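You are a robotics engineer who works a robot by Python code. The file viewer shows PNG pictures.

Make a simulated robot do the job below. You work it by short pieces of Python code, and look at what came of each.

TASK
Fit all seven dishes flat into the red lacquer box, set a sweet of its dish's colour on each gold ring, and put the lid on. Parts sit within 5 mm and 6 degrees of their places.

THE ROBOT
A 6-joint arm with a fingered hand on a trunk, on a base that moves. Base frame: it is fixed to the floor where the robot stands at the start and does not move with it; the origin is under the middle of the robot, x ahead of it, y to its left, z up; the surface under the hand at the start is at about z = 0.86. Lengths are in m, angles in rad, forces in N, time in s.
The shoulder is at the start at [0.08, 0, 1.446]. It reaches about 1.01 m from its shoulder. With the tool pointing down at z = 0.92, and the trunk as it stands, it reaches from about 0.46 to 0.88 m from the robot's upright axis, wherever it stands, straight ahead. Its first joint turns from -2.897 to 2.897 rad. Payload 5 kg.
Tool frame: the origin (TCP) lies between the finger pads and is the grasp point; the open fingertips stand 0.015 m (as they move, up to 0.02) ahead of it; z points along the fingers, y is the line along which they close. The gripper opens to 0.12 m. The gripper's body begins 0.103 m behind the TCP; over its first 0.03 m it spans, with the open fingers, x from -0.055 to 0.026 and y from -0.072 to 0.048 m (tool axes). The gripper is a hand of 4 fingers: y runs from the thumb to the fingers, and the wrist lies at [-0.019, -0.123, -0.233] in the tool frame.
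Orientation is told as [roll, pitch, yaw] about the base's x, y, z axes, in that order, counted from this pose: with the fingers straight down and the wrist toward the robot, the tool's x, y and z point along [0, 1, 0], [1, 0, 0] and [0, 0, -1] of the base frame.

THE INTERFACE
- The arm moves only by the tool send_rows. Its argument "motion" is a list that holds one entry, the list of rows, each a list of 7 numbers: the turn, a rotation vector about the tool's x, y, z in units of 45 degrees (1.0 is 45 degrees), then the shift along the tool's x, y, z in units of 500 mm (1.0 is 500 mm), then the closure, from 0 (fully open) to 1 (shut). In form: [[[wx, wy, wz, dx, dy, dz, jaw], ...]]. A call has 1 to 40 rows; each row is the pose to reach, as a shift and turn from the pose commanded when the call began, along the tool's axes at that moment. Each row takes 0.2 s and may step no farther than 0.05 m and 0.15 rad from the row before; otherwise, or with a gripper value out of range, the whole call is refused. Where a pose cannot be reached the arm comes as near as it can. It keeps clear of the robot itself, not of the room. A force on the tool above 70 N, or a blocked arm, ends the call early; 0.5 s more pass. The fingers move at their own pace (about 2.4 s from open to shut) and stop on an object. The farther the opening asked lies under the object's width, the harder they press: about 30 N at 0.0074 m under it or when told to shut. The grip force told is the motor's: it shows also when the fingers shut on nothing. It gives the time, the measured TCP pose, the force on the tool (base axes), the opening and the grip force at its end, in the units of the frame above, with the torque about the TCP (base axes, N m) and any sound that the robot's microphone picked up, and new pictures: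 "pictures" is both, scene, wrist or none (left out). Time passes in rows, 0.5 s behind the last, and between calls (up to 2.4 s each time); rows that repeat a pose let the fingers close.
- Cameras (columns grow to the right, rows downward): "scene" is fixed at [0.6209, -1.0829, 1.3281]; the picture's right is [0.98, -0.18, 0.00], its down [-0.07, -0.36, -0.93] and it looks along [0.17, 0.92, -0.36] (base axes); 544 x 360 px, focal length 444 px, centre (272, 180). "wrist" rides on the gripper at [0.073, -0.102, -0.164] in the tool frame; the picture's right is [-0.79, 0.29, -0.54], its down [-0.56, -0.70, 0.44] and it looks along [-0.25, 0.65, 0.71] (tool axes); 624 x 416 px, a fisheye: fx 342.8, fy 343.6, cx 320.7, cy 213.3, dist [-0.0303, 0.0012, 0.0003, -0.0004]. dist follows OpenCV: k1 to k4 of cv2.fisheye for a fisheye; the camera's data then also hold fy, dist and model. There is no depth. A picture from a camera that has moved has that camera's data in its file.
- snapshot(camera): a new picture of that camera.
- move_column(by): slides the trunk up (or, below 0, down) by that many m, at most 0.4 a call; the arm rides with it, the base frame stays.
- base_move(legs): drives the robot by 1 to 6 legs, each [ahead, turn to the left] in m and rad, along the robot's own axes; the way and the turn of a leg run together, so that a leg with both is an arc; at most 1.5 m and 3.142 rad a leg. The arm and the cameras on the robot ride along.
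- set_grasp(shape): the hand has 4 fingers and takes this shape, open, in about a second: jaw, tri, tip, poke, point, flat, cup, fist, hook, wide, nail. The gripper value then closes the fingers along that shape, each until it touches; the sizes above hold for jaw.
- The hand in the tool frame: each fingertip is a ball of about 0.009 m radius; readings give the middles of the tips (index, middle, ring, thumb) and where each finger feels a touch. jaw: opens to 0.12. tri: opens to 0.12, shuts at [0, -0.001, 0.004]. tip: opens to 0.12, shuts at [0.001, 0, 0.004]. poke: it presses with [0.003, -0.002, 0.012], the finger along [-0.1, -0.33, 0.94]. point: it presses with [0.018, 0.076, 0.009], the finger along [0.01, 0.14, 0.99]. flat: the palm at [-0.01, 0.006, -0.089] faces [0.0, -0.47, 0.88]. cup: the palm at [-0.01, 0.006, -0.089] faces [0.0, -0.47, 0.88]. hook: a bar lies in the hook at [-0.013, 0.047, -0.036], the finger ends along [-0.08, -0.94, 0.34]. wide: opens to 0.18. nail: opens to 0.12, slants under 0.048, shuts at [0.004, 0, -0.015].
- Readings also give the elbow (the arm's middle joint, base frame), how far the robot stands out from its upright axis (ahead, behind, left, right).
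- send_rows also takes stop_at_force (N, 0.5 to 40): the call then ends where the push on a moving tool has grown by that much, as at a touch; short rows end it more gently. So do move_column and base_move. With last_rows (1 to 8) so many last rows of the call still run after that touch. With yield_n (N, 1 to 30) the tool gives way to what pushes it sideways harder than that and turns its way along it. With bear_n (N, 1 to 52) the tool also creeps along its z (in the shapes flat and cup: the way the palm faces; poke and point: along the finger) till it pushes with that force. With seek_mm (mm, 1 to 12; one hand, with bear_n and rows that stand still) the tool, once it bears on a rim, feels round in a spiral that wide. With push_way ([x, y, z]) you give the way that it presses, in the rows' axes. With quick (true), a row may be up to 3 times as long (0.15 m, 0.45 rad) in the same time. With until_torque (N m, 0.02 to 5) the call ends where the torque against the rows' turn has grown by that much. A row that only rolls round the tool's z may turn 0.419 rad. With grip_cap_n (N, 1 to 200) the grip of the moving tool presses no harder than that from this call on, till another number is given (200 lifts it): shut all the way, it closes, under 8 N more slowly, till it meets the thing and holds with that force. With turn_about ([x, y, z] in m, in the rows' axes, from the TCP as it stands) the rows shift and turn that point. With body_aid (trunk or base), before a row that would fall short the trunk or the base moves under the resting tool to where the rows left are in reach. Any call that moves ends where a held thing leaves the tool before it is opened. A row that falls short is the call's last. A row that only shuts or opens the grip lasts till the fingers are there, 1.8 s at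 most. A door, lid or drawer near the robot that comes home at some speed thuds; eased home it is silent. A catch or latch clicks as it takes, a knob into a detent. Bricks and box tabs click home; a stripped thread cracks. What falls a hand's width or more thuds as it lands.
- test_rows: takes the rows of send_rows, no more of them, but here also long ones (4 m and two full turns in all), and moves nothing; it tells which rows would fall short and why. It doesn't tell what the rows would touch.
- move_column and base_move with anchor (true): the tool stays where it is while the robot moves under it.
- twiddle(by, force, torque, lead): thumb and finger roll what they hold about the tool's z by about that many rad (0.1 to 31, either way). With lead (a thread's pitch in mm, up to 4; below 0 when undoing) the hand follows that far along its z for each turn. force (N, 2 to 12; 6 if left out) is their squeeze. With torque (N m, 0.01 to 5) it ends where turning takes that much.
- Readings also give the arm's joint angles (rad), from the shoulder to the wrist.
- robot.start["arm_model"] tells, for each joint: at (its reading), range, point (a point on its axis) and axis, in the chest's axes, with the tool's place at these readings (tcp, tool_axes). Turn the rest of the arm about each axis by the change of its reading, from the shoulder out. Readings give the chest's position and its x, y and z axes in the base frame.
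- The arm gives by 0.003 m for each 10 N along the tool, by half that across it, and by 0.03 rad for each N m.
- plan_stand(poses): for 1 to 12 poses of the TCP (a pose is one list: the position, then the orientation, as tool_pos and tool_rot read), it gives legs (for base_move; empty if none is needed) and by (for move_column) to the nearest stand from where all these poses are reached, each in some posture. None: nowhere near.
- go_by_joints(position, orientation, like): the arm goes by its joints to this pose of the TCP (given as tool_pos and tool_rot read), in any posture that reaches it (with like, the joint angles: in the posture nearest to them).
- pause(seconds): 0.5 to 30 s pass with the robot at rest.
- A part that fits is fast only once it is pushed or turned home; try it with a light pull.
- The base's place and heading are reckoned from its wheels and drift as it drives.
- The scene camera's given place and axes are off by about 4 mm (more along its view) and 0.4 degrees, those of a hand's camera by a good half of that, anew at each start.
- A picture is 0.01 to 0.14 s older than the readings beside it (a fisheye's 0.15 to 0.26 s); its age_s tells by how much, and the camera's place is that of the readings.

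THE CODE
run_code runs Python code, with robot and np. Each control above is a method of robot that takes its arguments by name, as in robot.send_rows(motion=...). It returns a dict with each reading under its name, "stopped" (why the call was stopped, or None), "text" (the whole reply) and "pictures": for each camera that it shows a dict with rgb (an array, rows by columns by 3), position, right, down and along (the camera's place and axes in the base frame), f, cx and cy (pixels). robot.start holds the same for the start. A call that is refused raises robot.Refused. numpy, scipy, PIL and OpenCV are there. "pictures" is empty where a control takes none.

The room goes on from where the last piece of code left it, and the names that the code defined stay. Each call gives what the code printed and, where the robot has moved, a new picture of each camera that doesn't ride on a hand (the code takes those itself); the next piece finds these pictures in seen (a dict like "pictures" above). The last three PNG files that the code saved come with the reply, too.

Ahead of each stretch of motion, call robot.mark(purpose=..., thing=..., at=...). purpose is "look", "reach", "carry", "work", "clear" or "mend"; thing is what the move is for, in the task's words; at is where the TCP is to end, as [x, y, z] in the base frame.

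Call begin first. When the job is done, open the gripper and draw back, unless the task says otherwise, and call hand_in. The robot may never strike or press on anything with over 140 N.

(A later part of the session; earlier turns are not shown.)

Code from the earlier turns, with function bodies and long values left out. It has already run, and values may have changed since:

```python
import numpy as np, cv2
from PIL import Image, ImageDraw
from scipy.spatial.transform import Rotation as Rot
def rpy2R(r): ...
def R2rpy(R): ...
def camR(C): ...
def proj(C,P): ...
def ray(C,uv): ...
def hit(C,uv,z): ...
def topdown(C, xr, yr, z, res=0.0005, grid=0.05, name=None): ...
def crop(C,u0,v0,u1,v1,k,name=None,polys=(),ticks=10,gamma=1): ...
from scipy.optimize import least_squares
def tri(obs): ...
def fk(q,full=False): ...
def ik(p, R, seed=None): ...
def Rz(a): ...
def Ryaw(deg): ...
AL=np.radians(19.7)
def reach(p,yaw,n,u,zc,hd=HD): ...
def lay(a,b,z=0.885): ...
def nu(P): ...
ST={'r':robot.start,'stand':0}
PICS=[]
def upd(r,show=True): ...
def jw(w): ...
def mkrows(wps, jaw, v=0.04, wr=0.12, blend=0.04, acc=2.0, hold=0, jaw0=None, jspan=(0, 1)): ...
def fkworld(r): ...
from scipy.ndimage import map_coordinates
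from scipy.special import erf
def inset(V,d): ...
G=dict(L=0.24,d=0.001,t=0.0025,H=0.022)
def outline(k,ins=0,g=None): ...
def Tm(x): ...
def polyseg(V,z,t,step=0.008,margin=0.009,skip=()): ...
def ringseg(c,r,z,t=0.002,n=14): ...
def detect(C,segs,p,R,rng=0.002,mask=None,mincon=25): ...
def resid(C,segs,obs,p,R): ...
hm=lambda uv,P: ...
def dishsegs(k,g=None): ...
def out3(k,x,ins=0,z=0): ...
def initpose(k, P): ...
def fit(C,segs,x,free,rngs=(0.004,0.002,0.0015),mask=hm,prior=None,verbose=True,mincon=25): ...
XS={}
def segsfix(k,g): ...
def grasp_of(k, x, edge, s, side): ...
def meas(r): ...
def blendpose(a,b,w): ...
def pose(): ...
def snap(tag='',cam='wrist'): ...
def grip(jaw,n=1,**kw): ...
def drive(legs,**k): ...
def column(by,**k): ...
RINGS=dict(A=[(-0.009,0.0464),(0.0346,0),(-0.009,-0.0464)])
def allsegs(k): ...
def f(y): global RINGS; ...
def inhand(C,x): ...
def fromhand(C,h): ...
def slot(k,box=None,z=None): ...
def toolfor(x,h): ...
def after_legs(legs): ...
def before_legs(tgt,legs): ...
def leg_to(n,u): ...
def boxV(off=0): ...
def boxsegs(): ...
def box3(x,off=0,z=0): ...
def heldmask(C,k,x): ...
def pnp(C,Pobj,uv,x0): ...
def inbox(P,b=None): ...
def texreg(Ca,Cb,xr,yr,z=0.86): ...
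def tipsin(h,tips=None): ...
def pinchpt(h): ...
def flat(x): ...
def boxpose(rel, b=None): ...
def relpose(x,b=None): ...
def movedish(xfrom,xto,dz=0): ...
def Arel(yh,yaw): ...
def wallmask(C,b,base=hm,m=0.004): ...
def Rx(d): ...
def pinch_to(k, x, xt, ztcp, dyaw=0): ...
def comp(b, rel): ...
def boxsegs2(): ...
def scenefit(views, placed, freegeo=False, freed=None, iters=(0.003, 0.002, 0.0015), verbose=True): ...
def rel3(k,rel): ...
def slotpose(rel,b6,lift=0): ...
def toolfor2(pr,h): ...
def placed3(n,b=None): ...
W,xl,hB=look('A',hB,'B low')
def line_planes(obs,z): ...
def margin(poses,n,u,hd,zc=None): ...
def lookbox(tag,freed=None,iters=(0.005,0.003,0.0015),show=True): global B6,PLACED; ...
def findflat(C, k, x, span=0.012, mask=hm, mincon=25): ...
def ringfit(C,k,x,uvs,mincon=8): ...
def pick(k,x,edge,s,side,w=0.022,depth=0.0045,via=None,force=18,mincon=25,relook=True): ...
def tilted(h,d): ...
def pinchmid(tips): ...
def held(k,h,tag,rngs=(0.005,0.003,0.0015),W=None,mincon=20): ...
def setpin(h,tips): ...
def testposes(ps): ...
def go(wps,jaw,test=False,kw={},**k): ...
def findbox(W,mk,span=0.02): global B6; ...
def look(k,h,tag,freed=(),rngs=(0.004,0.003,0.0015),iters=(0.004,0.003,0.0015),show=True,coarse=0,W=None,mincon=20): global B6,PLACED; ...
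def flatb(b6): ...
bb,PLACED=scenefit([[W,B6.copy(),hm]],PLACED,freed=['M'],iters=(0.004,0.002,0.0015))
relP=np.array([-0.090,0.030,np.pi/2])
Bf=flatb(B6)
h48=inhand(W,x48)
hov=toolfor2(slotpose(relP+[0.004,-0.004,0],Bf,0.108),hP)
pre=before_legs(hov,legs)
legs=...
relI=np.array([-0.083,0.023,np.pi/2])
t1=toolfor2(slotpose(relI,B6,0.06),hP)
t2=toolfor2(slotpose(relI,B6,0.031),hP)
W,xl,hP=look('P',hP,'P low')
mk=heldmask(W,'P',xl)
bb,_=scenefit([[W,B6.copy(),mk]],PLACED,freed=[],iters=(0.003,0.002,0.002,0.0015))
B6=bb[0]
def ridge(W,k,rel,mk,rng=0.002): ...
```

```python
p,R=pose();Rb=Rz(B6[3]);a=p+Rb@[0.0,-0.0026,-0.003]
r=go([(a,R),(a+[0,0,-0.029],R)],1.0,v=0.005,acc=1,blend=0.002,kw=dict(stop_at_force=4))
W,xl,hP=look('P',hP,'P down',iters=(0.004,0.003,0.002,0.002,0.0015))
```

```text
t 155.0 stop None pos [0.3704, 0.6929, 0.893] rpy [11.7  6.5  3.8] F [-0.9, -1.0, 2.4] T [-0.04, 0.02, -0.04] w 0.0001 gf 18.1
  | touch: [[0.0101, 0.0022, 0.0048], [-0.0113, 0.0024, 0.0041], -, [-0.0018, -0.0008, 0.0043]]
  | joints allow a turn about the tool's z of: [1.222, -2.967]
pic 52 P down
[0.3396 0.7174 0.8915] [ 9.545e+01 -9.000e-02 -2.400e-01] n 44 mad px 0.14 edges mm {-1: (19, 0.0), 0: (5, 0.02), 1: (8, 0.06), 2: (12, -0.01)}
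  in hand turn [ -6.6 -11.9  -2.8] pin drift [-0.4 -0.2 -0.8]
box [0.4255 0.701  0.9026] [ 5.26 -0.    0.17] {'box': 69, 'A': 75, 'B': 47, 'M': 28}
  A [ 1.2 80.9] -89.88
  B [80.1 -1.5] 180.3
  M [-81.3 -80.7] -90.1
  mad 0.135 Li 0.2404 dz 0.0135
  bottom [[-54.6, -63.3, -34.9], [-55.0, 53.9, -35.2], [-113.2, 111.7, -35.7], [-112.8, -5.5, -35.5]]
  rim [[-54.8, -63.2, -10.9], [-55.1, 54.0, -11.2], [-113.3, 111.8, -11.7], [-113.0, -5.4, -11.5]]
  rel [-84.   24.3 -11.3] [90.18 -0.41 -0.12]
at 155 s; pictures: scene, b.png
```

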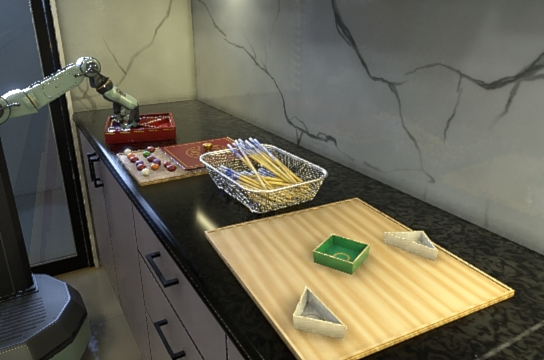

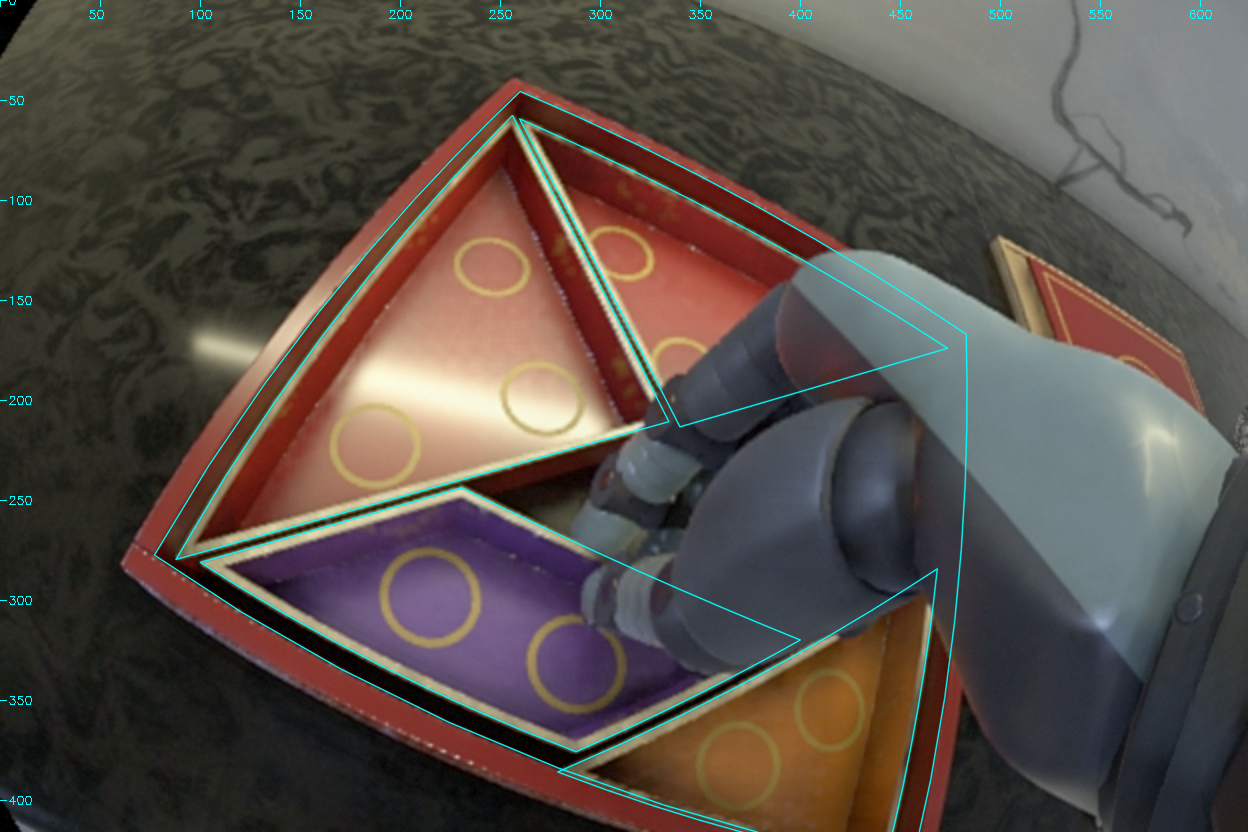

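```python
robot.mark(purpose='work',thing='purple dish',at=[0.362,0.699,0.893])
p,R=pose();Rb=Rz(B6[3])
r=go([(p+Rb@[-0.0082,0.0072,0.0012],R)],1.0,v=0.003,acc=1,kw=dict(stop_at_force=6))
W,xl,hP=look('P',hP,'P home',iters=(0.004,0.003,0.002,0.002,0.0015),show=False)
```

```text
t 156.3 stop None pos [0.3628, 0.701, 0.8949] rpy [11.6  6.5  3.7] F [1.7, -0.9, -1.3] T [-0.01, -0.05, -0.01] w 0.0001 gf 18.1
  | touch: [[0.0106, 0.0025, 0.0059], [-0.0117, 0.0035, 0.0046], -, [-0.0005, -0.001, 0.0035]]
  | joints allow a turn about the tool's z of: [1.222, -3.316]
pic 53 P home
[0.3312 0.7244 0.8927] [95.59 -0.13  0.58] n 43 mad px 0.13 edges mm {-1: (18, 0.04), 0: (5, 0.12), 1: (8, 0.03), 2: (12, -0.03)}
  in hand turn [ -5.7 -11.9  -2.9] pin drift [-0.3  0.2  0.2]
box [0.4237 0.703  0.9058] [ 5.24 -0.02  0.15] {'box': 55, 'A': 83, 'B': 43, 'M': 28}
  A [ 1.2 80.9] -89.88
  B [80.1 -1.5] 180.3
  M [-81.3 -80.7] -90.1
  mad 0.118 Li 0.2404 dz 0.0135
  bottom [[-60.7, -57.7, -37.4], [-61.4, 59.5, -37.6], [-119.8, 117.1, -37.2], [-119.0, -0.1, -37.0]]
  rim [[-60.5, -57.7, -13.4], [-61.2, 59.5, -13.6], [-119.6, 117.1, -13.2], [-118.9, -0.0, -13.0]]
  rel [-90.   29.7 -13.3] [ 9.036e+01  4.500e-01 -7.000e-02]
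at 156 s; pictures: scene
```

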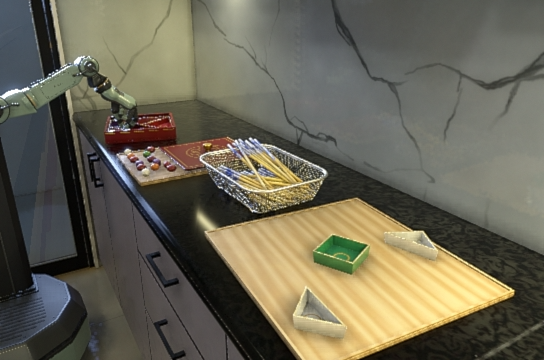

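```python
robot.mark(purpose='clear',thing='purple dish',at=[0.37,0.69,0.98])
grip(jw(0.018),1)
PLACED['P']=('P',np.array([-0.090,0.0297,np.pi/2]))
RINGS['S1']=[(0,0)];print(outline('S1'))
RINGS['S2']=[(0,0.0046)];RINGS['S1']=[(-0.0046,0)]
OFF=np.array([-0.001,-0.007])
XW={k:XS[k]+[OFF[0],OFF[1],0.002,0] for k in XS}
for e in range(3): print(e,grasp_of('S1',XW['S1'],e,0.025,'T'),grasp_of('S1',boxpose([0.06,-0.10,-np.pi/2],B6),e,0.025,'T'))
P,yaw=grasp_of('S1',XW['S1'],1,0.025,'T');Rp=Ryaw(yaw)
for n,u in ((0.06,-0.25),(0.06,-0.32),(0.06,-0.4),(0.03,-0.32),(0.03,-0.4)):
    for zc in (1.42,1.47):
        print(n,u,zc,margin([(P+[0,0,0.1],Rp),(P+[0,0,0.05],Rp),(P,Rp)],n,u,AL-np.radians(88),zc))
P2,yaw2=grasp_of('S1',boxpose([0.06,-0.10,-np.pi/2],B6),1,0.025,'T');R2=Ryaw(yaw2)@Rx(3)
for n,u in ((0.06,0.1),(0.06,0.2),(0.06,0.3),(0.08,0.15),(0.08,0.25)):
    for zc in (1.42,1.36,1.32):
        print(n,u,zc,margin([(P2+[0,0,0.11],R2),(P2+[0,0,0.05],R2),(P2,R2)],n,u,AL-np.radians(90),zc))
```

```text
t 157.7 stop None pos [0.3625, 0.7001, 0.8943] rpy [11.7  6.6  3.8] F [0.2, 0.1, -0.2] T [0.01, 0.02, 0.02] w 0.0179 gf 0.1
  | mean force: [0.95, -0.64, -0.29]
  | joints allow a turn about the tool's z of: [1.222, -3.316]
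tips [[0.0107, 0.0181, 0.005], [-0.011, 0.0178, 0.0048], [-0.0327, -0.0088, -0.0665], [0.0006, -0.0181, 0.0035]]
[[ 0.019       0.05758579]
 [-0.03858579  0.        ]
 [ 0.019      -0.05758579]]
0 (array([ 0.77927106, -0.50183545,  0.891     ]), np.float64(151.2078787018347)) (array([0.52928069, 0.61214531, 0.891     ]), np.float64(50.2352922448492))
1 (array([ 0.77605318, -0.55959739,  0.891     ]), np.float64(-118.7921212981653)) (array([0.47318723, 0.62629873, 0.891     ]), np.float64(140.23529224484918))
2 (array([ 0.81479621, -0.56071821,  0.891     ]), np.float64(16.2078787018347)) (array([0.46471258, 0.58847733, 0.891     ]), np.float64(-84.76470775515081))
0.06 -0.25 1.42 ok(el0.99 j5-1.94 j61.6) ok(el0.88 j5-1.83 j61.7) ok(el0.70 j5-1.70 j61.8)
0.06 -0.25 1.47 ok(el0.88 j5-1.83 j61.7) ok(el0.70 j5-1.70 j61.8) ok(el0.28 j5-1.47 j62.0)
0.06 -0.32 1.42 NO(el1.15 j5-2.01 j61.7) ok(el1.11 j5-1.98 j61.7) ok(el0.98 j5-1.86 j61.8)
0.06 -0.32 1.47 ok(el1.11 j5-1.98 j61.7) ok(el0.98 j5-1.86 j61.8) ok(el0.79 j5-1.73 j61.9)
0.06 -0.4 1.42 NO(el1.29 j5-2.01 j61.7) NO(el1.22 j5-2.01 j61.8) ok(el1.17 j5-2.00 j61.9)
0.06 -0.4 1.47 NO(el1.22 j5-2.01 j61.8) ok(el1.17 j5-2.00 j61.9) ok(el1.02 j5-1.88 j61.9)
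0.03 -0.32 1.42 NO(el1.03 j5-2.01 j61.7) ok(el0.94 j5-1.92 j61.8) ok(el0.78 j5-1.80 j61.9)
0.03 -0.32 1.47 ok(el0.94 j5-1.92 j61.8) ok(el0.78 j5-1.80 j61.9) ok(el0.50 j5-1.63 j62.0)
0.03 -0.4 1.42 NO(el1.08 j5-2.01 j61.8) NO(el1.07 j5-2.01 j61.8) ok(el1.01 j5-1.95 j61.9)
0.03 -0.4 1.47 NO(el1.07 j5-2.01 j61.8) ok(el1.01 j5-1.95 j61.9) ok(el0.83 j5-1.82 j62.0)
0.06 0.1 1.42 NO(el0.21 j5-1.49 j6-1.7) NO(el0.21 j5-1.40 j6-1.8) NO(el0.21 j5-1.32 j6-1.8)
0.06 0.1 1.36 NO(el0.21 j5-1.57 j6-1.7) NO(el0.21 j5-1.49 j6-1.7) NO(el0.21 j5-1.41 j6-1.8)
0.06 0.1 1.32 ok(el0.37 j5-1.69 j6-1.6) NO(el0.21 j5-1.55 j6-1.7) NO(el0.21 j5-1.47 j6-1.7)
0.06 0.2 1.42 ok(el0.69 j5-1.79 j6-1.7) ok(el0.44 j5-1.61 j6-1.8) NO(el0.21 j5-1.43 j6-1.9)
0.06 0.2 1.36 ok(el0.82 j5-1.92 j6-1.6) ok(el0.69 j5-1.79 j6-1.7) ok(el0.50 j5-1.65 j6-1.8)
0.06 0.2 1.32 ok(el0.87 j5-1.98 j6-1.5) ok(el0.78 j5-1.88 j6-1.6) ok(el0.66 j5-1.77 j6-1.7)
0.06 0.3 1.42 ok(el0.92 j5-1.97 j6-1.7) ok(el0.76 j5-1.83 j6-1.8) ok(el0.54 j5-1.67 j6-1.9)
0.06 0.3 1.36 NO(el0.88 j5-2.01 j6-1.7) ok(el0.92 j5-1.97 j6-1.7) ok(el0.80 j5-1.85 j6-1.8)
0.06 0.3 1.32 NO(el0.75 j5-2.01 j6-1.7) NO(el0.93 j5-2.01 j6-1.7) ok(el0.90 j5-1.94 j6-1.7)
0.08 0.15 1.42 ok(el0.70 j5-1.76 j6-1.6) ok(el0.46 j5-1.58 j6-1.7) NO(el0.21 j5-1.39 j6-1.8)
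0.08 0.15 1.36 ok(el0.83 j5-1.88 j6-1.5) ok(el0.70 j5-1.76 j6-1.6) ok(el0.52 j5-1.62 j6-1.7)
0.08 0.15 1.32 ok(el0.87 j5-1.94 j6-1.5) ok(el0.79 j5-1.84 j6-1.5) ok(el0.68 j5-1.73 j6-1.6)
0.08 0.25 1.42 ok(el0.98 j5-1.95 j6-1.6) ok(el0.84 j5-1.82 j6-1.7) ok(el0.65 j5-1.68 j6-1.8)
0.08 0.25 1.36 NO(el1.00 j5-2.01 j6-1.6) ok(el0.98 j5-1.95 j6-1.6) ok(el0.87 j5-1.84 j6-1.7)
0.08 0.25 1.32 NO(el0.91 j5-2.01 j6-1.6) NO(el1.02 j5-2.01 j6-1.6) ok(el0.96 j5-1.93 j6-1.7)
at 158 s; pictures: scene
```

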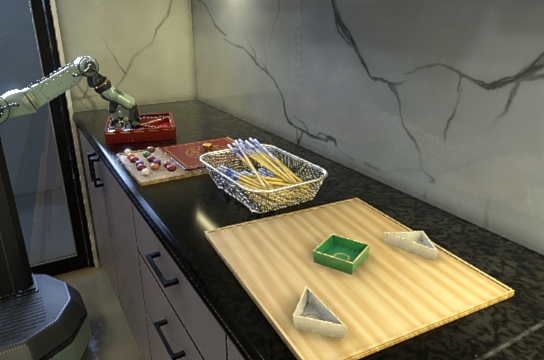

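```python
P,yaw=grasp_of('S1',XW['S1'],1,0.026,'F');Rp=Ryaw(yaw)
robot.mark(purpose='reach',thing='white dish (near)',at=[float(P[0]),float(P[1]),0.889])
hov=(P+Rp@[-0.03,-0.005,0]+[0,0,0.11],Rp)
legs=leg_to(0.035,-0.5);p0,h0_,p1,h1_=after_legs(legs);print(legs,np.degrees(h1_-AL))
pre=before_legs(hov,legs);print(pre[0],margin([hov,(P,Rp)],0.035,-0.5,h1_))
p,R=pose()
r=go([(p+[0,0,0.04],R),(np.array([0.40,0.60,1.0]),Ryaw(25))],jw(0.018),blend=0.03)
W=lookbox('after P',freed=['P','M'],iters=(0.006,0.004,0.003,0.002,0.0015));print(np.round(rel3(*PLACED['P'])*1e3,1))
r=upd(robot.set_grasp(shape='tip'));ST['jaw']=0;print(r['fingertips'])
```

```text
[[0.9851962370913224, -0.059581986598335135]] -91.52495710570992
[0.471894   0.38332711 1.001     ] ok(el1.56 j5-1.88 j6-1.1) ok(el1.48 j5-1.68 j6-1.2)
t 159.6 stop None pos [0.4008, 0.6014, 1.0006] rpy [ 0.1  0.2 25. ] F [0.8, 0.3, 0.4] T [0.06, 0.0, 0.02] w 0.0182 gf 0.0
  | joints allow a turn about the tool's z of: [1.222, -1.222]
pic 54 after P
box [0.4256 0.6984 0.9052] [ 5.23 -0.08  0.1 ] {'box': 62, 'A': 87, 'B': 82, 'M': 53, 'P': 54}
  A [ 1.2 80.9] -89.88
  B [80.1 -1.5] 180.3
  M [-81.2 -80.6] -90.04
  P [-91.2  31.9] 90.01
  mad 0.111 Li 0.2404 dz 0.0135
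[[ -62.2  -55.7]
 [ -62.2   61.5]
 [-120.2  119.5]
 [-120.2    2.3]]
t 160.5 stop None pos [0.4007, 0.6012, 1.0005] rpy [ 0.1  0.2 25. ] F [0.6, -0.1, -0.3] T [0.01, -0.02, -0.02] w 0.1104 gf 0.0
[[0.0016, 0.0675, 0.0035], [-0.0116, -0.0036, -0.0538], [-0.0335, -0.0077, -0.0661], [-0.0004, -0.0686, 0.0019]]
at 161 s; pictures: scene, b.png
```

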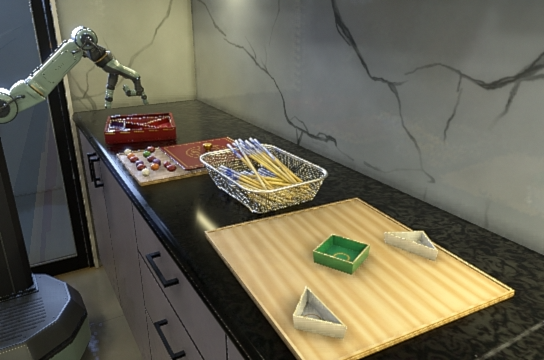

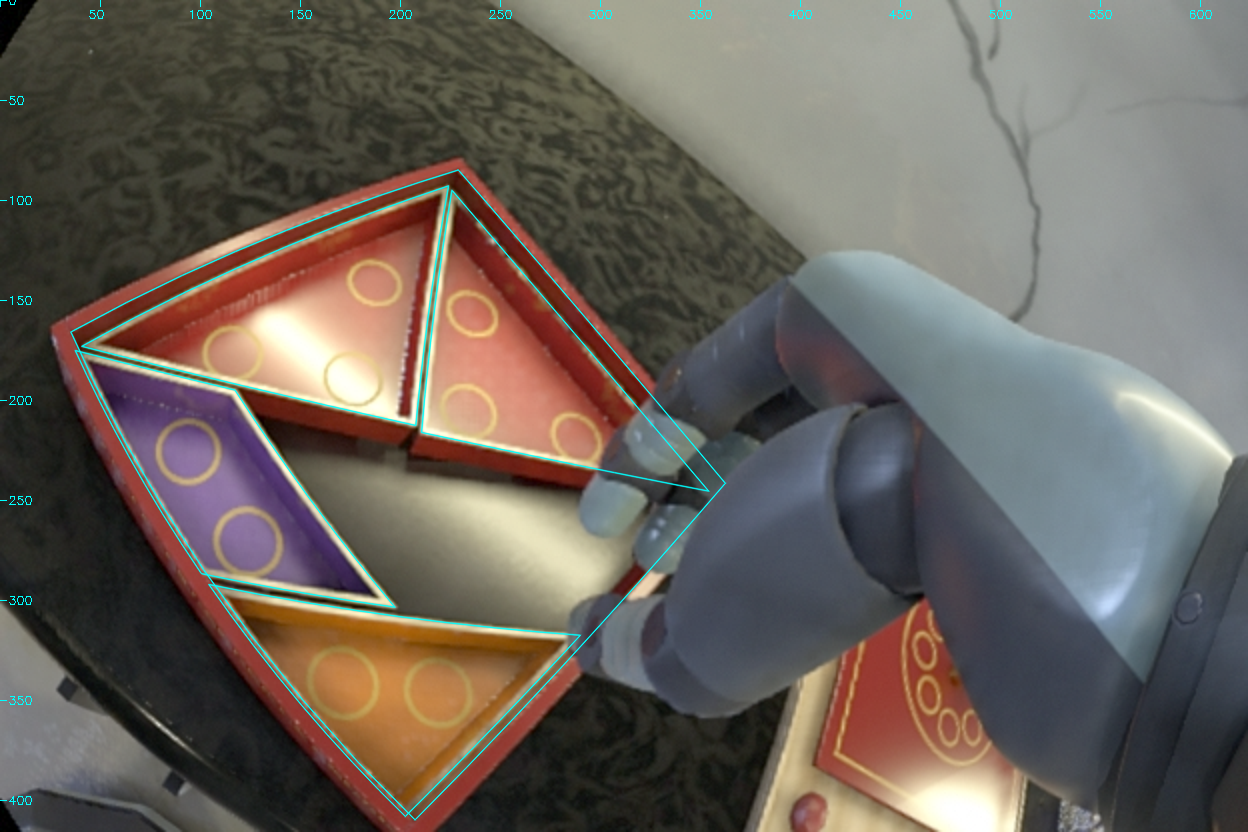

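```python
r=go([pre],jw(0.018),v=0.03,wr=0.09);print(r['fingertips'])
WS=snap('over sweets');Image.fromarray(WS['rgb']).resize((1248,832),Image.LANCZOS).save('a.png')
r=drive(legs);print(r['fingertips'])
W=snap('hover S1')
crop(W,0,0,624,416,2,'b.png',ticks=50,polys=[out3('S1',XW['S1'])])
```

```text
t 165.9 stop None pos [0.4691, 0.3823, 1.0002] rpy [ 0.1  0.2 64.5] F [0.2, 0.3, -0.2] T [0.02, 0.03, -0.04] w 0.019 gf 0.0
  | joints allow a turn about the tool's z of: [2.443, -0.349]
[[0.0016, 0.0166, 0.0045], [-0.011, -0.0051, -0.0559], [-0.0329, -0.0082, -0.0657], [0.0006, -0.0182, 0.0026]]
pic 55 over sweets
t 171.5 stop None pos [0.7914, -0.576, 1.0013] rpy [ 0.1  0.2 60.7] F [0.7, 0.1, -0.4] T [0.02, 0.01, -0.02] w 0.0188 gf 0.2
base n,u,head [ 0.0286 -0.487 ] -91.84 q [-0.958, 0.546, 0.0, 1.567, 0.665, -1.881, -1.073]
[[0.002, 0.0186, 0.0047], [-0.011, -0.0051, -0.0559], [-0.0329, -0.0082, -0.0657], [0.0006, -0.0182, 0.0026]]
pic 56 hover S1
at 172 s; pictures: scene, a.png, b.png
```

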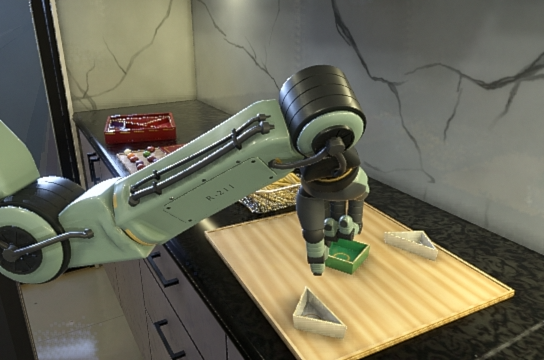

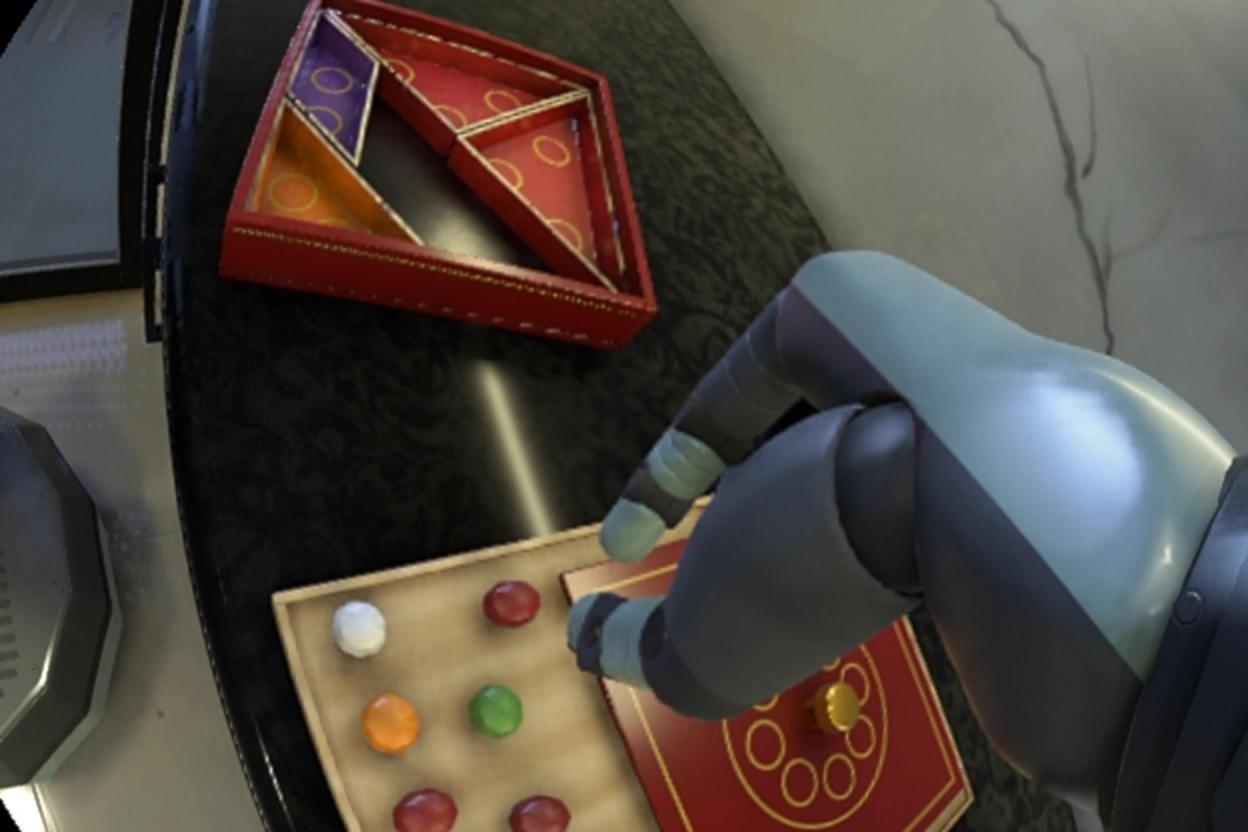

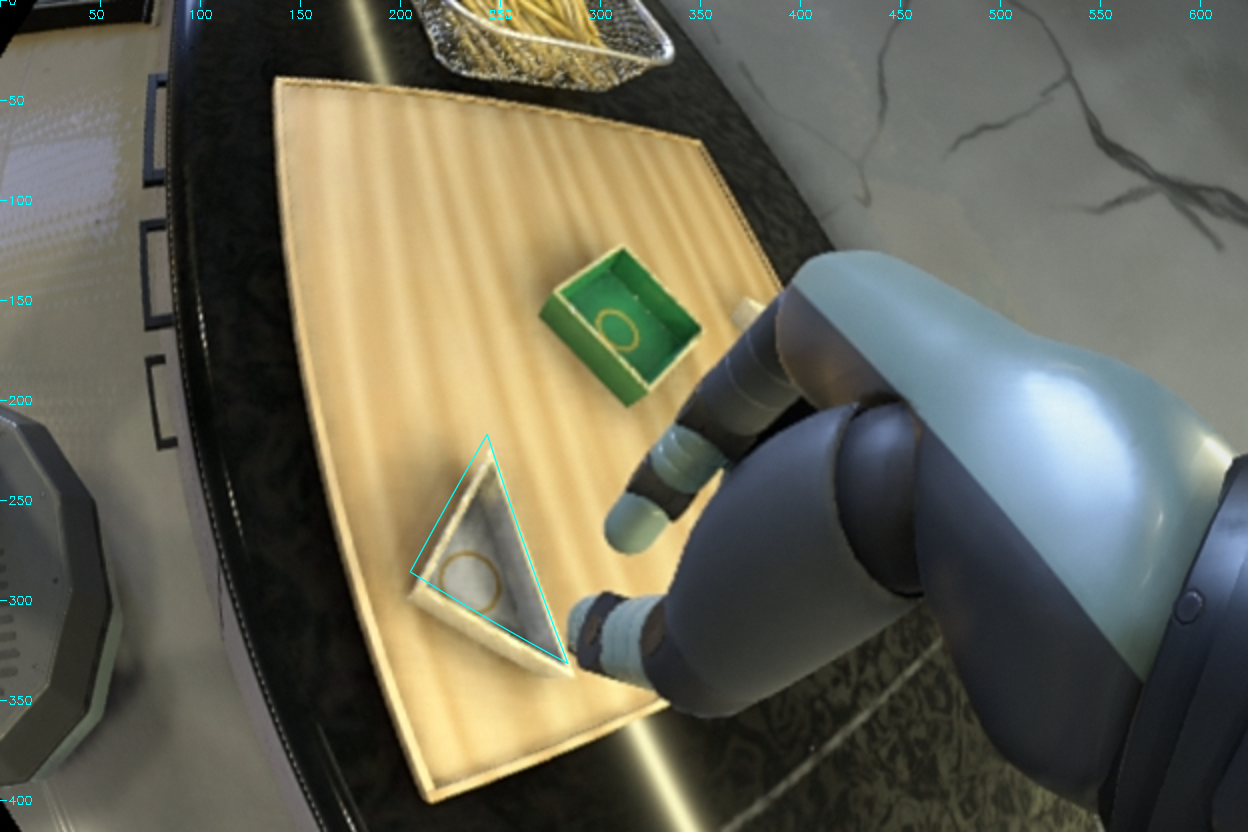

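```python
def detect(C,segs,p,R,rng=0.002,mask=None,mincon=25):
    img=C['rgb'].astype(float);H_,W_=img.shape[:2];obs=[]
    W1=np.array([.5,.5,0]);W2=np.array([.6,.4,-1.])*1.3
    for k,(c,e,n,t,ln,ei) in enumerate(segs):
        P=p+R@c;E=R@e;N=R@n;uv=proj(C,P)
        if not(4<uv[0]<W_-5 and 4<uv[1]<H_-5): continue
        if mask is not None and mask(uv,P): continue
        de=proj(C,P+E*1e-3)-uv;dn=proj(C,P+N*1e-3)-uv
        ppm=abs(de[0]*dn[1]-de[1]*dn[0])/np.linalg.norm(de)*1e3
        sig=0.65/ppm;half=t/2+2.2*sig+0.0003
        s=np.arange(-rng-half,rng+half,0.0002);al=np.linspace(-ln/2,ln/2,7)
        U=proj(C,P+s[:,None,None]*N+al[None,:,None]*E)
        if U[...,0].min()<0 or U[...,1].min()<0 or U[...,0].max()>W_-1 or U[...,1].max()>H_-1: continue
        pr=np.stack([map_coordinates(img[...,j],[U[...,1],U[...,0]],order=1).mean(1) for j in range(3)],1)
        best=None
        for cs in np.arange(-rng,rng+1e-9,0.0001):
            m=abs(s-cs)<=half;x=s[m]-cs
            a=0.5*(1-erf((x+t/2)/sig/1.414));b=0.5*(1+erf((x-t/2)/sig/1.414));A=np.stack([a,1-a-b,b],1)
            co=np.linalg.solve(A.T@A,A.T@pr[m]);res=np.mean((A@co-pr[m])**2);tot=0
            for w in ((W1,W2) if ei==-1 else (W1,)):
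                c1=(co[1]-co[0])@w;c2=(co[1]-co[2])@w;con=max(c1,c2)
                if min(c1,c2)>=(0.3 if ei==-1 else 0.05)*con and con>=mincon: tot=max(tot,c1+c2)
            if tot==0: continue
            sc=(res+4)/tot**2
            if best is None or sc<best[0]: best=(sc,cs)
        if best is None or abs(best[1])>rng-0.00015: continue
        obs.append((k,proj(C,P+N*best[1]),ppm,best[0]))
    return obs
RINGS['Q']=[(0,0)]
xq=findflat(W,'Q',XW['Q']+[0,-0.005,0,0]);print(xq[:2]-XS['Q'][:2])
x=initpose('S1',hit(W,np.array([(246,224),(207,293),(287,339)]),0.891))
xs,_=fit(W,allsegs('S1'),x,[0,1,3],rngs=(0.003,0.002,0.0015),mincon=12);xs2_,_=fit(W,allsegs('S1'),xs,[0,1,2,3],rngs=(0.0015,),mincon=12)
print(xs[:2]-XS['S1'][:2]);ringfit(W,'S1',xs2_,[(235,291)])
crop(W,190,210,310,350,7,'b.png',polys=[out3('S1',xs2_)])
```

```text
[ 0.8935 -0.3744  0.891 ] [91.29] n 37 mad px 0.08 edges mm {-1: (13, -0.09), 1: (8, -0.88), 2: (8, -0.09), 3: (8, -0.02)}
[ 0.00037155 -0.01499768]
[ 0.7922 -0.5438  0.891 ] [16.35] n 35 mad px 0.13 edges mm {-1: (13, -0.09), 0: (7, 0.22), 1: (6, 0.04), 2: (9, 0.2)}
[ 0.7916 -0.5443  0.8926] [16.37] n 35 mad px 0.11 edges mm {-1: (13, -0.16), 0: (7, 0.09), 1: (6, -0.06), 2: (9, 0.04)}
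[ 0.00166431 -0.01351804]
ring [-0.0047 -0.0002] 20
at 172 s; pictures: b.png
```

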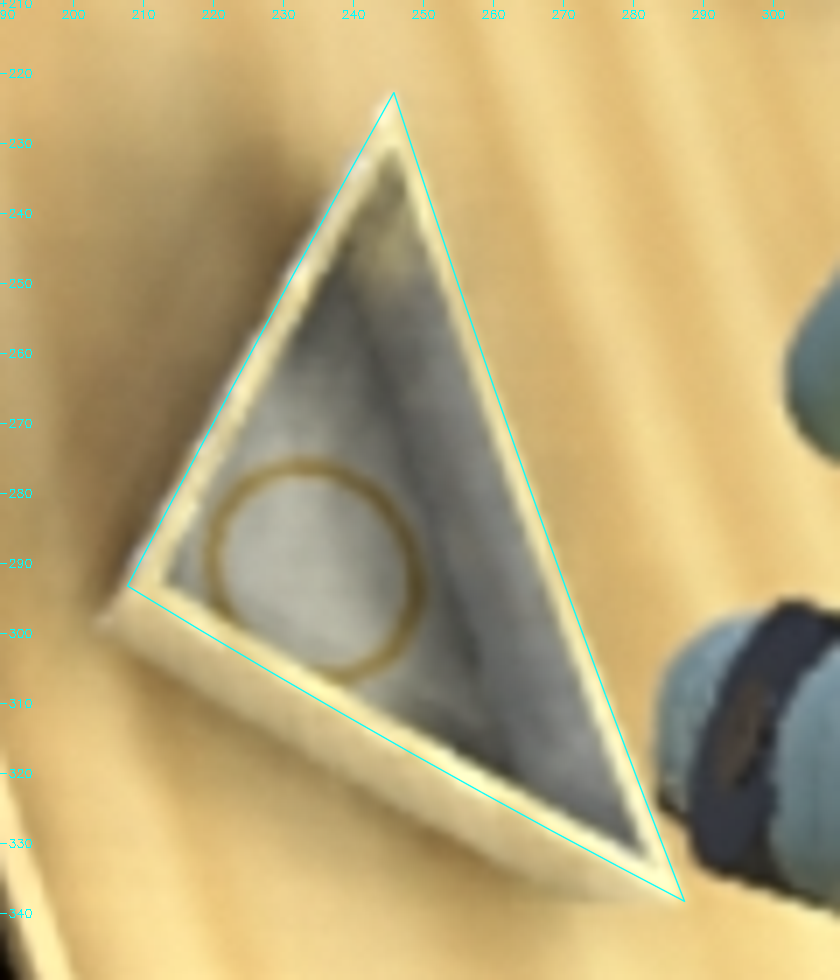

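```python
xs=xs2_.copy();xs[2]=0.8915
xs,hS0=pick('S1',xs,1,0.0265,'F',w=0.018,depth=0.002,force=12,mincon=12)
if hS0 is not None:
    Wg=PICS[-1];xg,_=fit(Wg,allsegs('S1'),xs,[0,1,2,3],rngs=(0.002,0.0015),mincon=12);hS0=inhand(Wg,xg);setpin(hS0,Wg['tips']);print(tipsin(hS0)[[0,2]])
    robot.mark(purpose='carry',thing='white dish',at=[0.47,0.63,0.889])
    p,R=pose();r=go([(p+[0,0,0.03],R@Rx(-7))],1.0,v=0.012,acc=2.5);print(r['fingertips'])
    W,xl,hS=held('S1',tilted(hS0,7),'S1 lifted',rngs=(0.005,0.003,0.002),mincon=12)
    Image.fromarray(np.hstack([crop(Wg,220,160,400,350,4,ticks=0,polys=[out3('S1',xg)]),crop(W,220,160,400,350,4,ticks=0,polys=[out3('S1',xl)])])).save('b.png')
    S=snap('',cam='scene');crop(S,265,240,370,345,9,'a.png')
```

```text
t 173.1 stop None pos [0.7778, -0.569, 0.9114] rpy [ 0.1  0.2 61.2] F [0.2, 0.4, 0.1] T [0.06, -0.03, -0.02] w 0.0188 gf 0.1
  | joints allow a turn about the tool's z of: [2.793, -0.698]
pic 57 low S1
[ 0.793  -0.5457  0.8915] [15.99] n 17 mad px 0.39 edges mm {-1: (7, -0.18), 0: (7, 0.06), 1: (3, -0.31)}
t 174.7 stop None pos [0.7812, -0.5695, 0.8901] rpy [ 0.1  0.2 61.2] F [0.0, 0.0, -0.5] T [0.02, -0.03, 0.04] w 0.0188 gf 0.0
  | joints allow a turn about the tool's z of: [2.967, -1.745]
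t 176.0 stop None pos [0.7814, -0.5695, 0.8898] rpy [ 0.1  0.2 61.2] F [0.9, -0.5, 0.4] T [0.04, 0.01, -0.01] w 0.0021 gf 12.6
  | mean force: [0.2, 0.07, 0.0]
  | touch: [[0.0024, 0.0023, 0.0053], -, -, [-0.0002, -0.0025, 0.0019]]
  | joints allow a turn about the tool's z of: [2.967, -1.745]
tips [[0.0036, 0.0078, 0.0051], [-0.0111, -0.0053, -0.0586], [-0.032, -0.0073, -0.0685], [-0.0004, -0.0091, 0.0032]]
pic 58 gripped S1
[ 0.7915 -0.5465  0.8915] [14.22] n 10 mad px 0.43 edges mm {-1: (2, -0.58), 0: (7, -0.03), 1: (1, 0.26)}
[[-0.0135, -0.0115, -0.0069], [-0.0116, -0.031, 0.0568], [-0.0221, -0.0265, -0.0049]]
[ 0.7801 -0.5556  0.9119] [14.17] n 11 mad px 0.54 edges mm {-1: (2, 0.33), 0: (7, 0.0), 1: (2, -0.32)}
[[-0.0002 -0.0055 -0.0272]
 [-0.0088 -0.0206 -0.0253]]
t 177.7 stop None pos [0.7816, -0.5702, 0.9202] rpy [ 0.1 -7.3 61. ] F [0.0, 0.2, -0.5] T [-0.01, 0.02, 0.0] w 0.0001 gf 12.5
  | touch: [[0.0017, 0.0017, 0.004], -, -, [0.0011, -0.0012, 0.0033]]
  | joints allow a turn about the tool's z of: [2.793, -0.698]
[[0.0036, 0.0078, 0.0051], [-0.0104, -0.0027, -0.0689], [-0.0326, -0.0051, -0.0777], [0.0001, -0.0081, 0.0032]]
pic 59 S1 lifted
[ 0.7785 -0.5633  0.9435] [-0.65 17.83 -1.44] n 5 mad px 0.02 edges mm {-1: (3, 0.03), 0: (1, -0.01), 1: (1, -0.0)}
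  in hand turn [-8.2  8.5 15.2] pin drift [ 5.1 -0.6  1.4]
pic 60
at 178 s; pictures: scene, b.png, a.png
```

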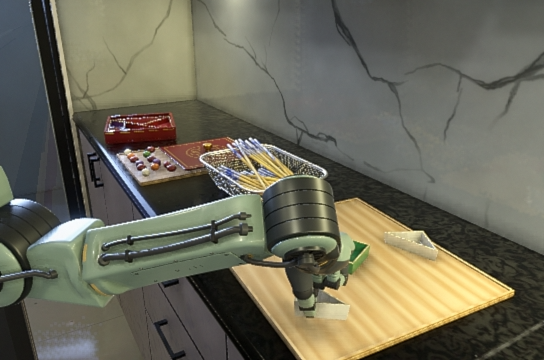

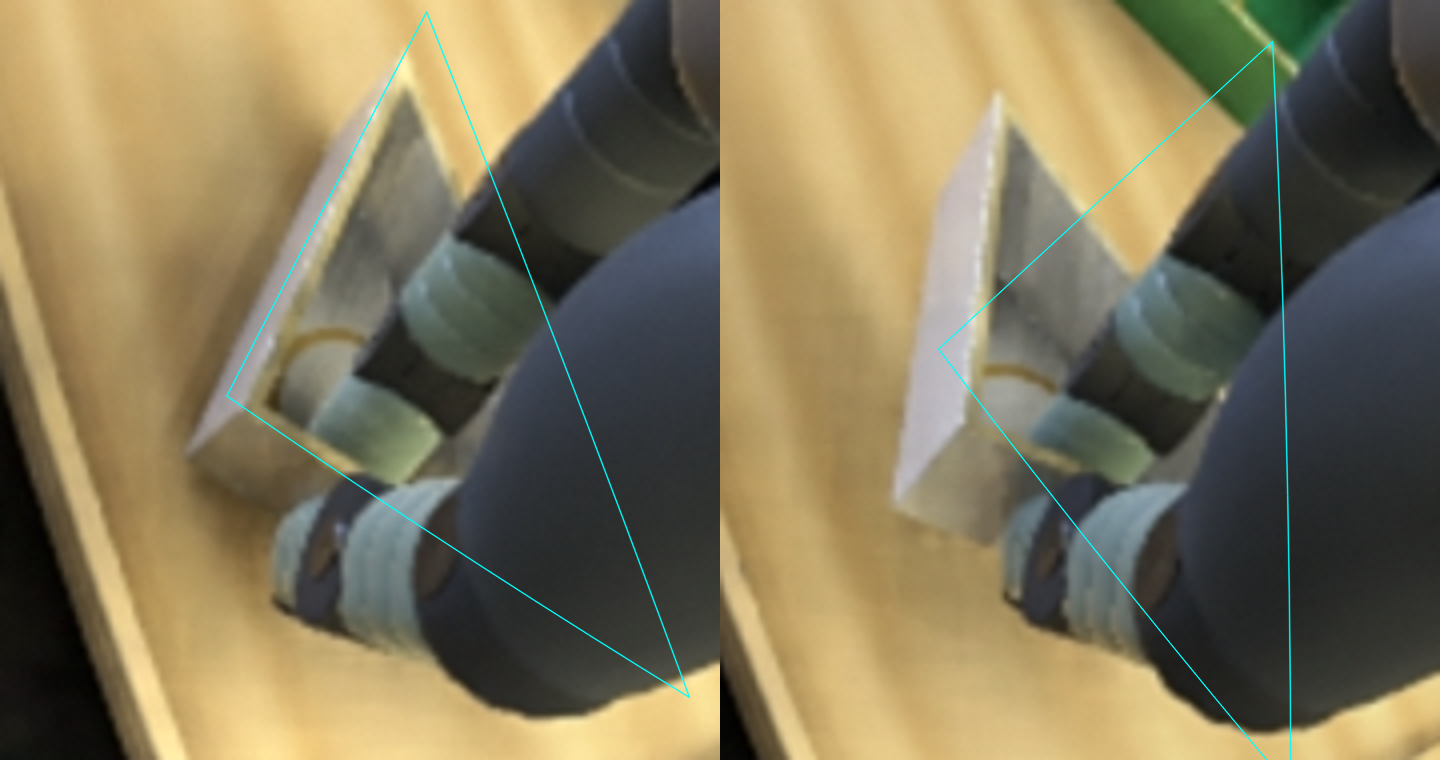

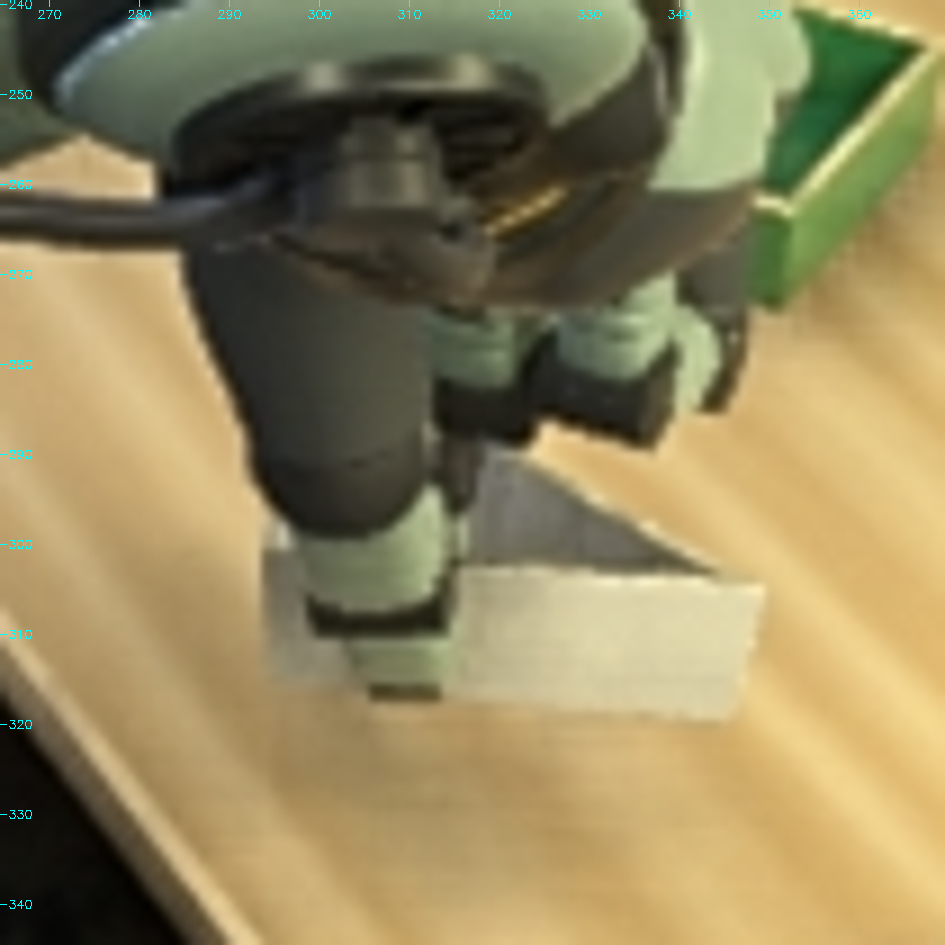

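```python
# bottom geometry from the red dish (pictures 27, 29)
def botfit():
    obs=[(PICS[27],1,(225,255)),(PICS[27],2,(406.5,358.5))]
    C=PICS[29];xx,_=fit(C,allsegs('A'),fromhand(C,hB),[0,1,2,3,4,5],rngs=(0.002,),verbose=False);
    def f(y): return np.concatenate([proj(C,out3('A',xx,y[0],-y[1])[i])-uv for i,uv in ((1,(226,256)),(2,(410,360.3)))])
    r=least_squares(f,[0.001,0.024]);print(r.x,r.fun)
botfit()
G['tap']=0.0013;G['H']=0.0248
def cornerfit(C,k,x0,pts,pin=True,free=(0,1,2,3,4,5),w=(350,350,200)):
    # pts: (vertex, 'r'/'b'/'i', uv) rim outer, bottom, rim inner
    m=C['tp']+C['tR']@pinchmid(C['tips']);x0=np.array(x0,float);free=list(free)
    def f(y):
        x=x0.copy();x[free]=y;o=[]
        for i,t,uv in pts:
            P={'r':lambda:out3(k,x),'b':lambda:out3(k,x,G['tap'],-G['H']),'i':lambda:out3(k,x,G['t'])}[t]()[i];o.append(proj(C,P)-uv)
        if pin: p,R=Tm(x);o.append((R.T@(m-p)-ST['pin'])*np.array(w))
        return np.concatenate(o)
    r=least_squares(f,x0[free],x_scale=0.01);x=x0.copy();x[free]=r.x
    print(np.round(x[:3],4),np.round(np.degrees(x[3:]),2),'res',np.round(r.fun,1));return x
xg=cornerfit(Wg,'S1',np.r_[xs,0,0],[(0,'r',(320.6,172.1)),(1,'r',(280.6,260.1)),(1,'b',(266.4,273.6))],pin=False,free=(0,1,2,3))
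hS0=inhand(Wg,xg);setpin(hS0,Wg['tips']);print(tipsin(hS0,Wg['tips'])[[0,2]])
xl=cornerfit(W,'S1',fromhand(W,tilted(hS0,10)),[(0,'r',(289.1,182.4)),(0,'b',(274.6,207.6)),(1,'r',(280.9,265.4)),(1,'b',(262.6,285.4))])
hS=inhand(W,xl);print(np.degrees(Rot.from_matrix(hS[1]@hS0[1].T).as_rotvec()))
pl=lambda k,x:[out3(k,x),out3(k,x,G['tap'],-G['H'])]
Image.fromarray(np.hstack([crop(Wg,250,160,360,300,6,polys=pl('S1',xg)),crop(W,250,160,360,300,6,polys=pl('S1',xl))])).save('b.png')
xsc=xl.copy();xsc[:2]+=XS['S1'][:2]-xs[:2];xsc[2]-=0.0025
crop(S,265,240,370,345,9,'a.png',polys=pl('S1',xsc))
```

```text
[0.00146652 0.02495874] [-1.60942975 -0.7335074  -0.36490393 -1.05196509]
[ 0.7947 -0.5457  0.8891] [16.57  0.    0.  ] res [ 0.  -0.   0.4  0.6 -0.4 -0.6]
[[-0.0172 -0.0108 -0.0044]
 [-0.0265 -0.0255 -0.0025]]
[ 0.7918 -0.5432  0.9157] [26.26 -7.92  2.07] res [ 0.3  0.3 -0.4 -0.3 -0.4 -0.2  0.4  0.1 -0.1  0.4 -0.1]
[15.2326714  -0.78127616 -9.7795988 ]
at 178 s; pictures: b.png, a.png
```

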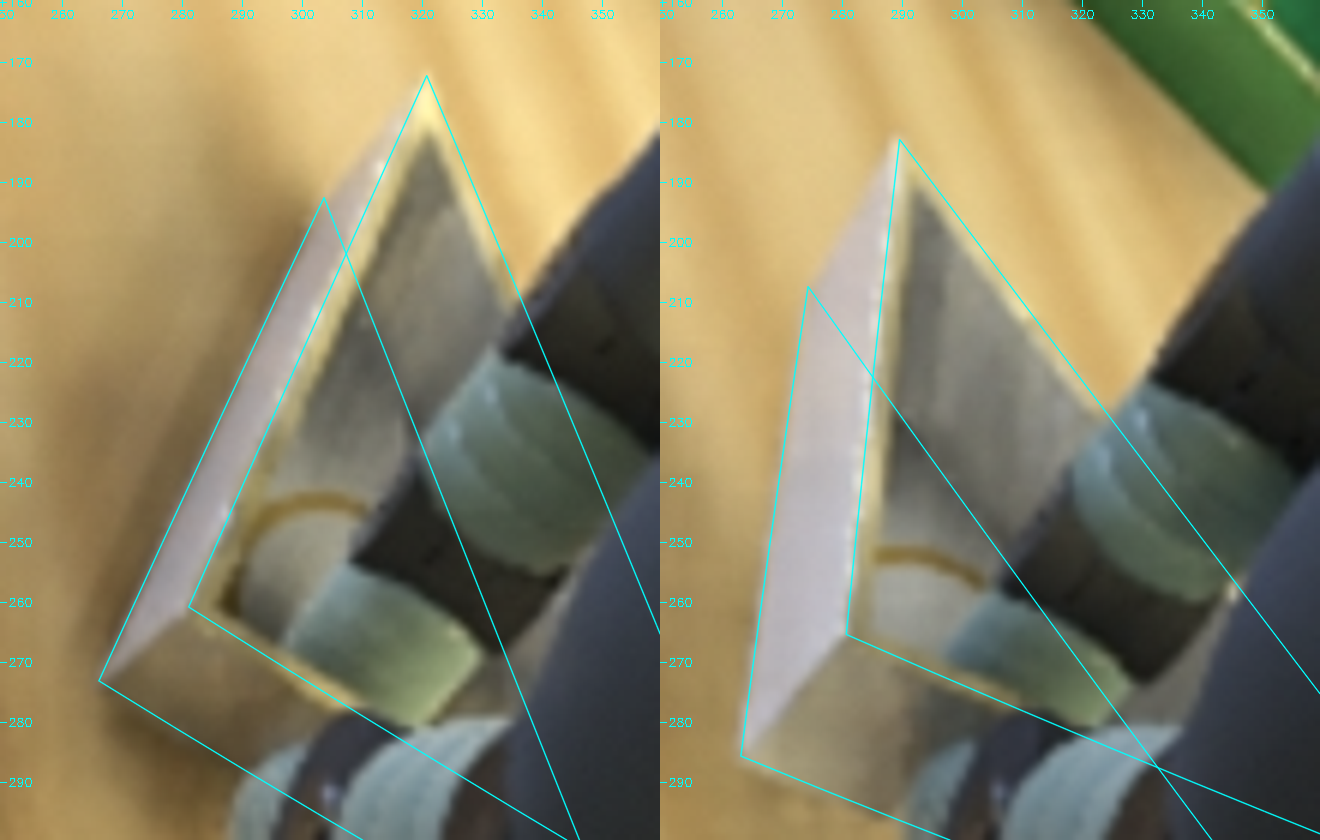

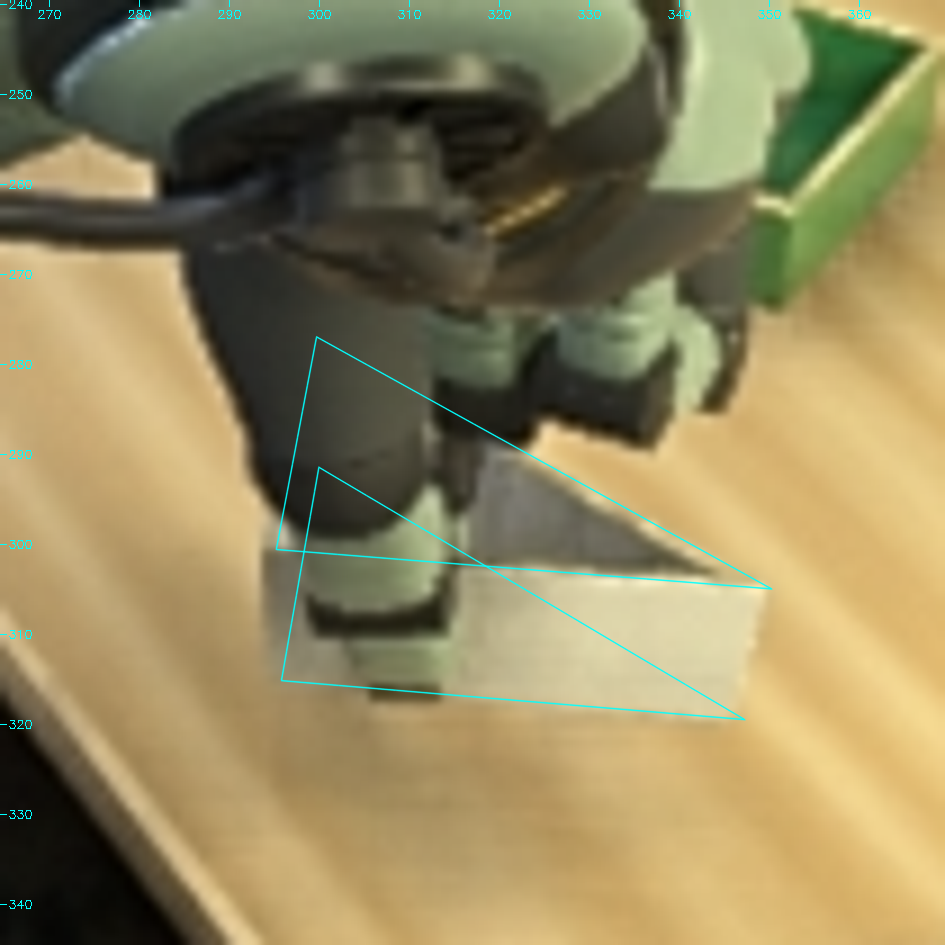

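```python
relS=np.array([0.0525,-0.0955,-np.pi/2]);Bf=flatb(B6)
hov=toolfor2(slotpose(relS,Bf,0.105),hS);dn=toolfor2(slotpose(relS,Bf,0),hS)
robot.mark(purpose='carry',thing='white dish',at=[float(v) for v in dn[0]])
legs=leg_to(0.035,0.48);p0,h0_,p1,h1_=after_legs(legs);pre=before_legs(hov,legs);print(legs,np.degrees(h1_-AL),pre[0],np.degrees(R2rpy(pre[1])))
print(margin([hov,dn],0.035,0.48,h1_),testposes([pre,before_legs(dn,legs)]))
p,R=pose()
wps=[(p+[0,0.03,0.05],blendpose((p,R),pre,0.2)[1]),pre]
r=go(wps,1.0,v=0.034,wr=0.125,acc=3,blend=0.06);print(r['fingertips'])
W=snap('S1 swung')
Image.fromarray(crop(W,250,160,360,300,6,polys=pl('S1',fromhand(W,hS)))).save('b.png')
```

```text
[[-0.9670762191223707, 0.05088493663858079]] -88.91989429678934 [ 0.79285756 -0.31506317  0.99651813] [  2.14684057 -15.00354668 -53.26842577]
ok(el1.48 j5-1.80 j61.3) ok(el1.24 j5-1.63 j61.5) every row is in reach
t 181.8 stop None pos [0.7947, -0.3143, 0.9962] rpy [  1.9 -15.3 -53.2] F [0.1, -0.5, -1.2] T [-0.01, -0.01, -0.01] w 0.0003 gf 11.8
  | touch: [[0.0034, 0.0021, 0.0042], -, -, [0.0019, -0.002, 0.0037]]
  | joints allow a turn about the tool's z of: [0.349, -2.967]
[[0.0043, 0.0076, 0.0052], [-0.0104, -0.0027, -0.0689], [-0.0326, -0.0051, -0.0777], [0.0008, -0.0084, 0.0028]]
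pic 61 S1 swung
at 182 s; pictures: scene, b.png
```

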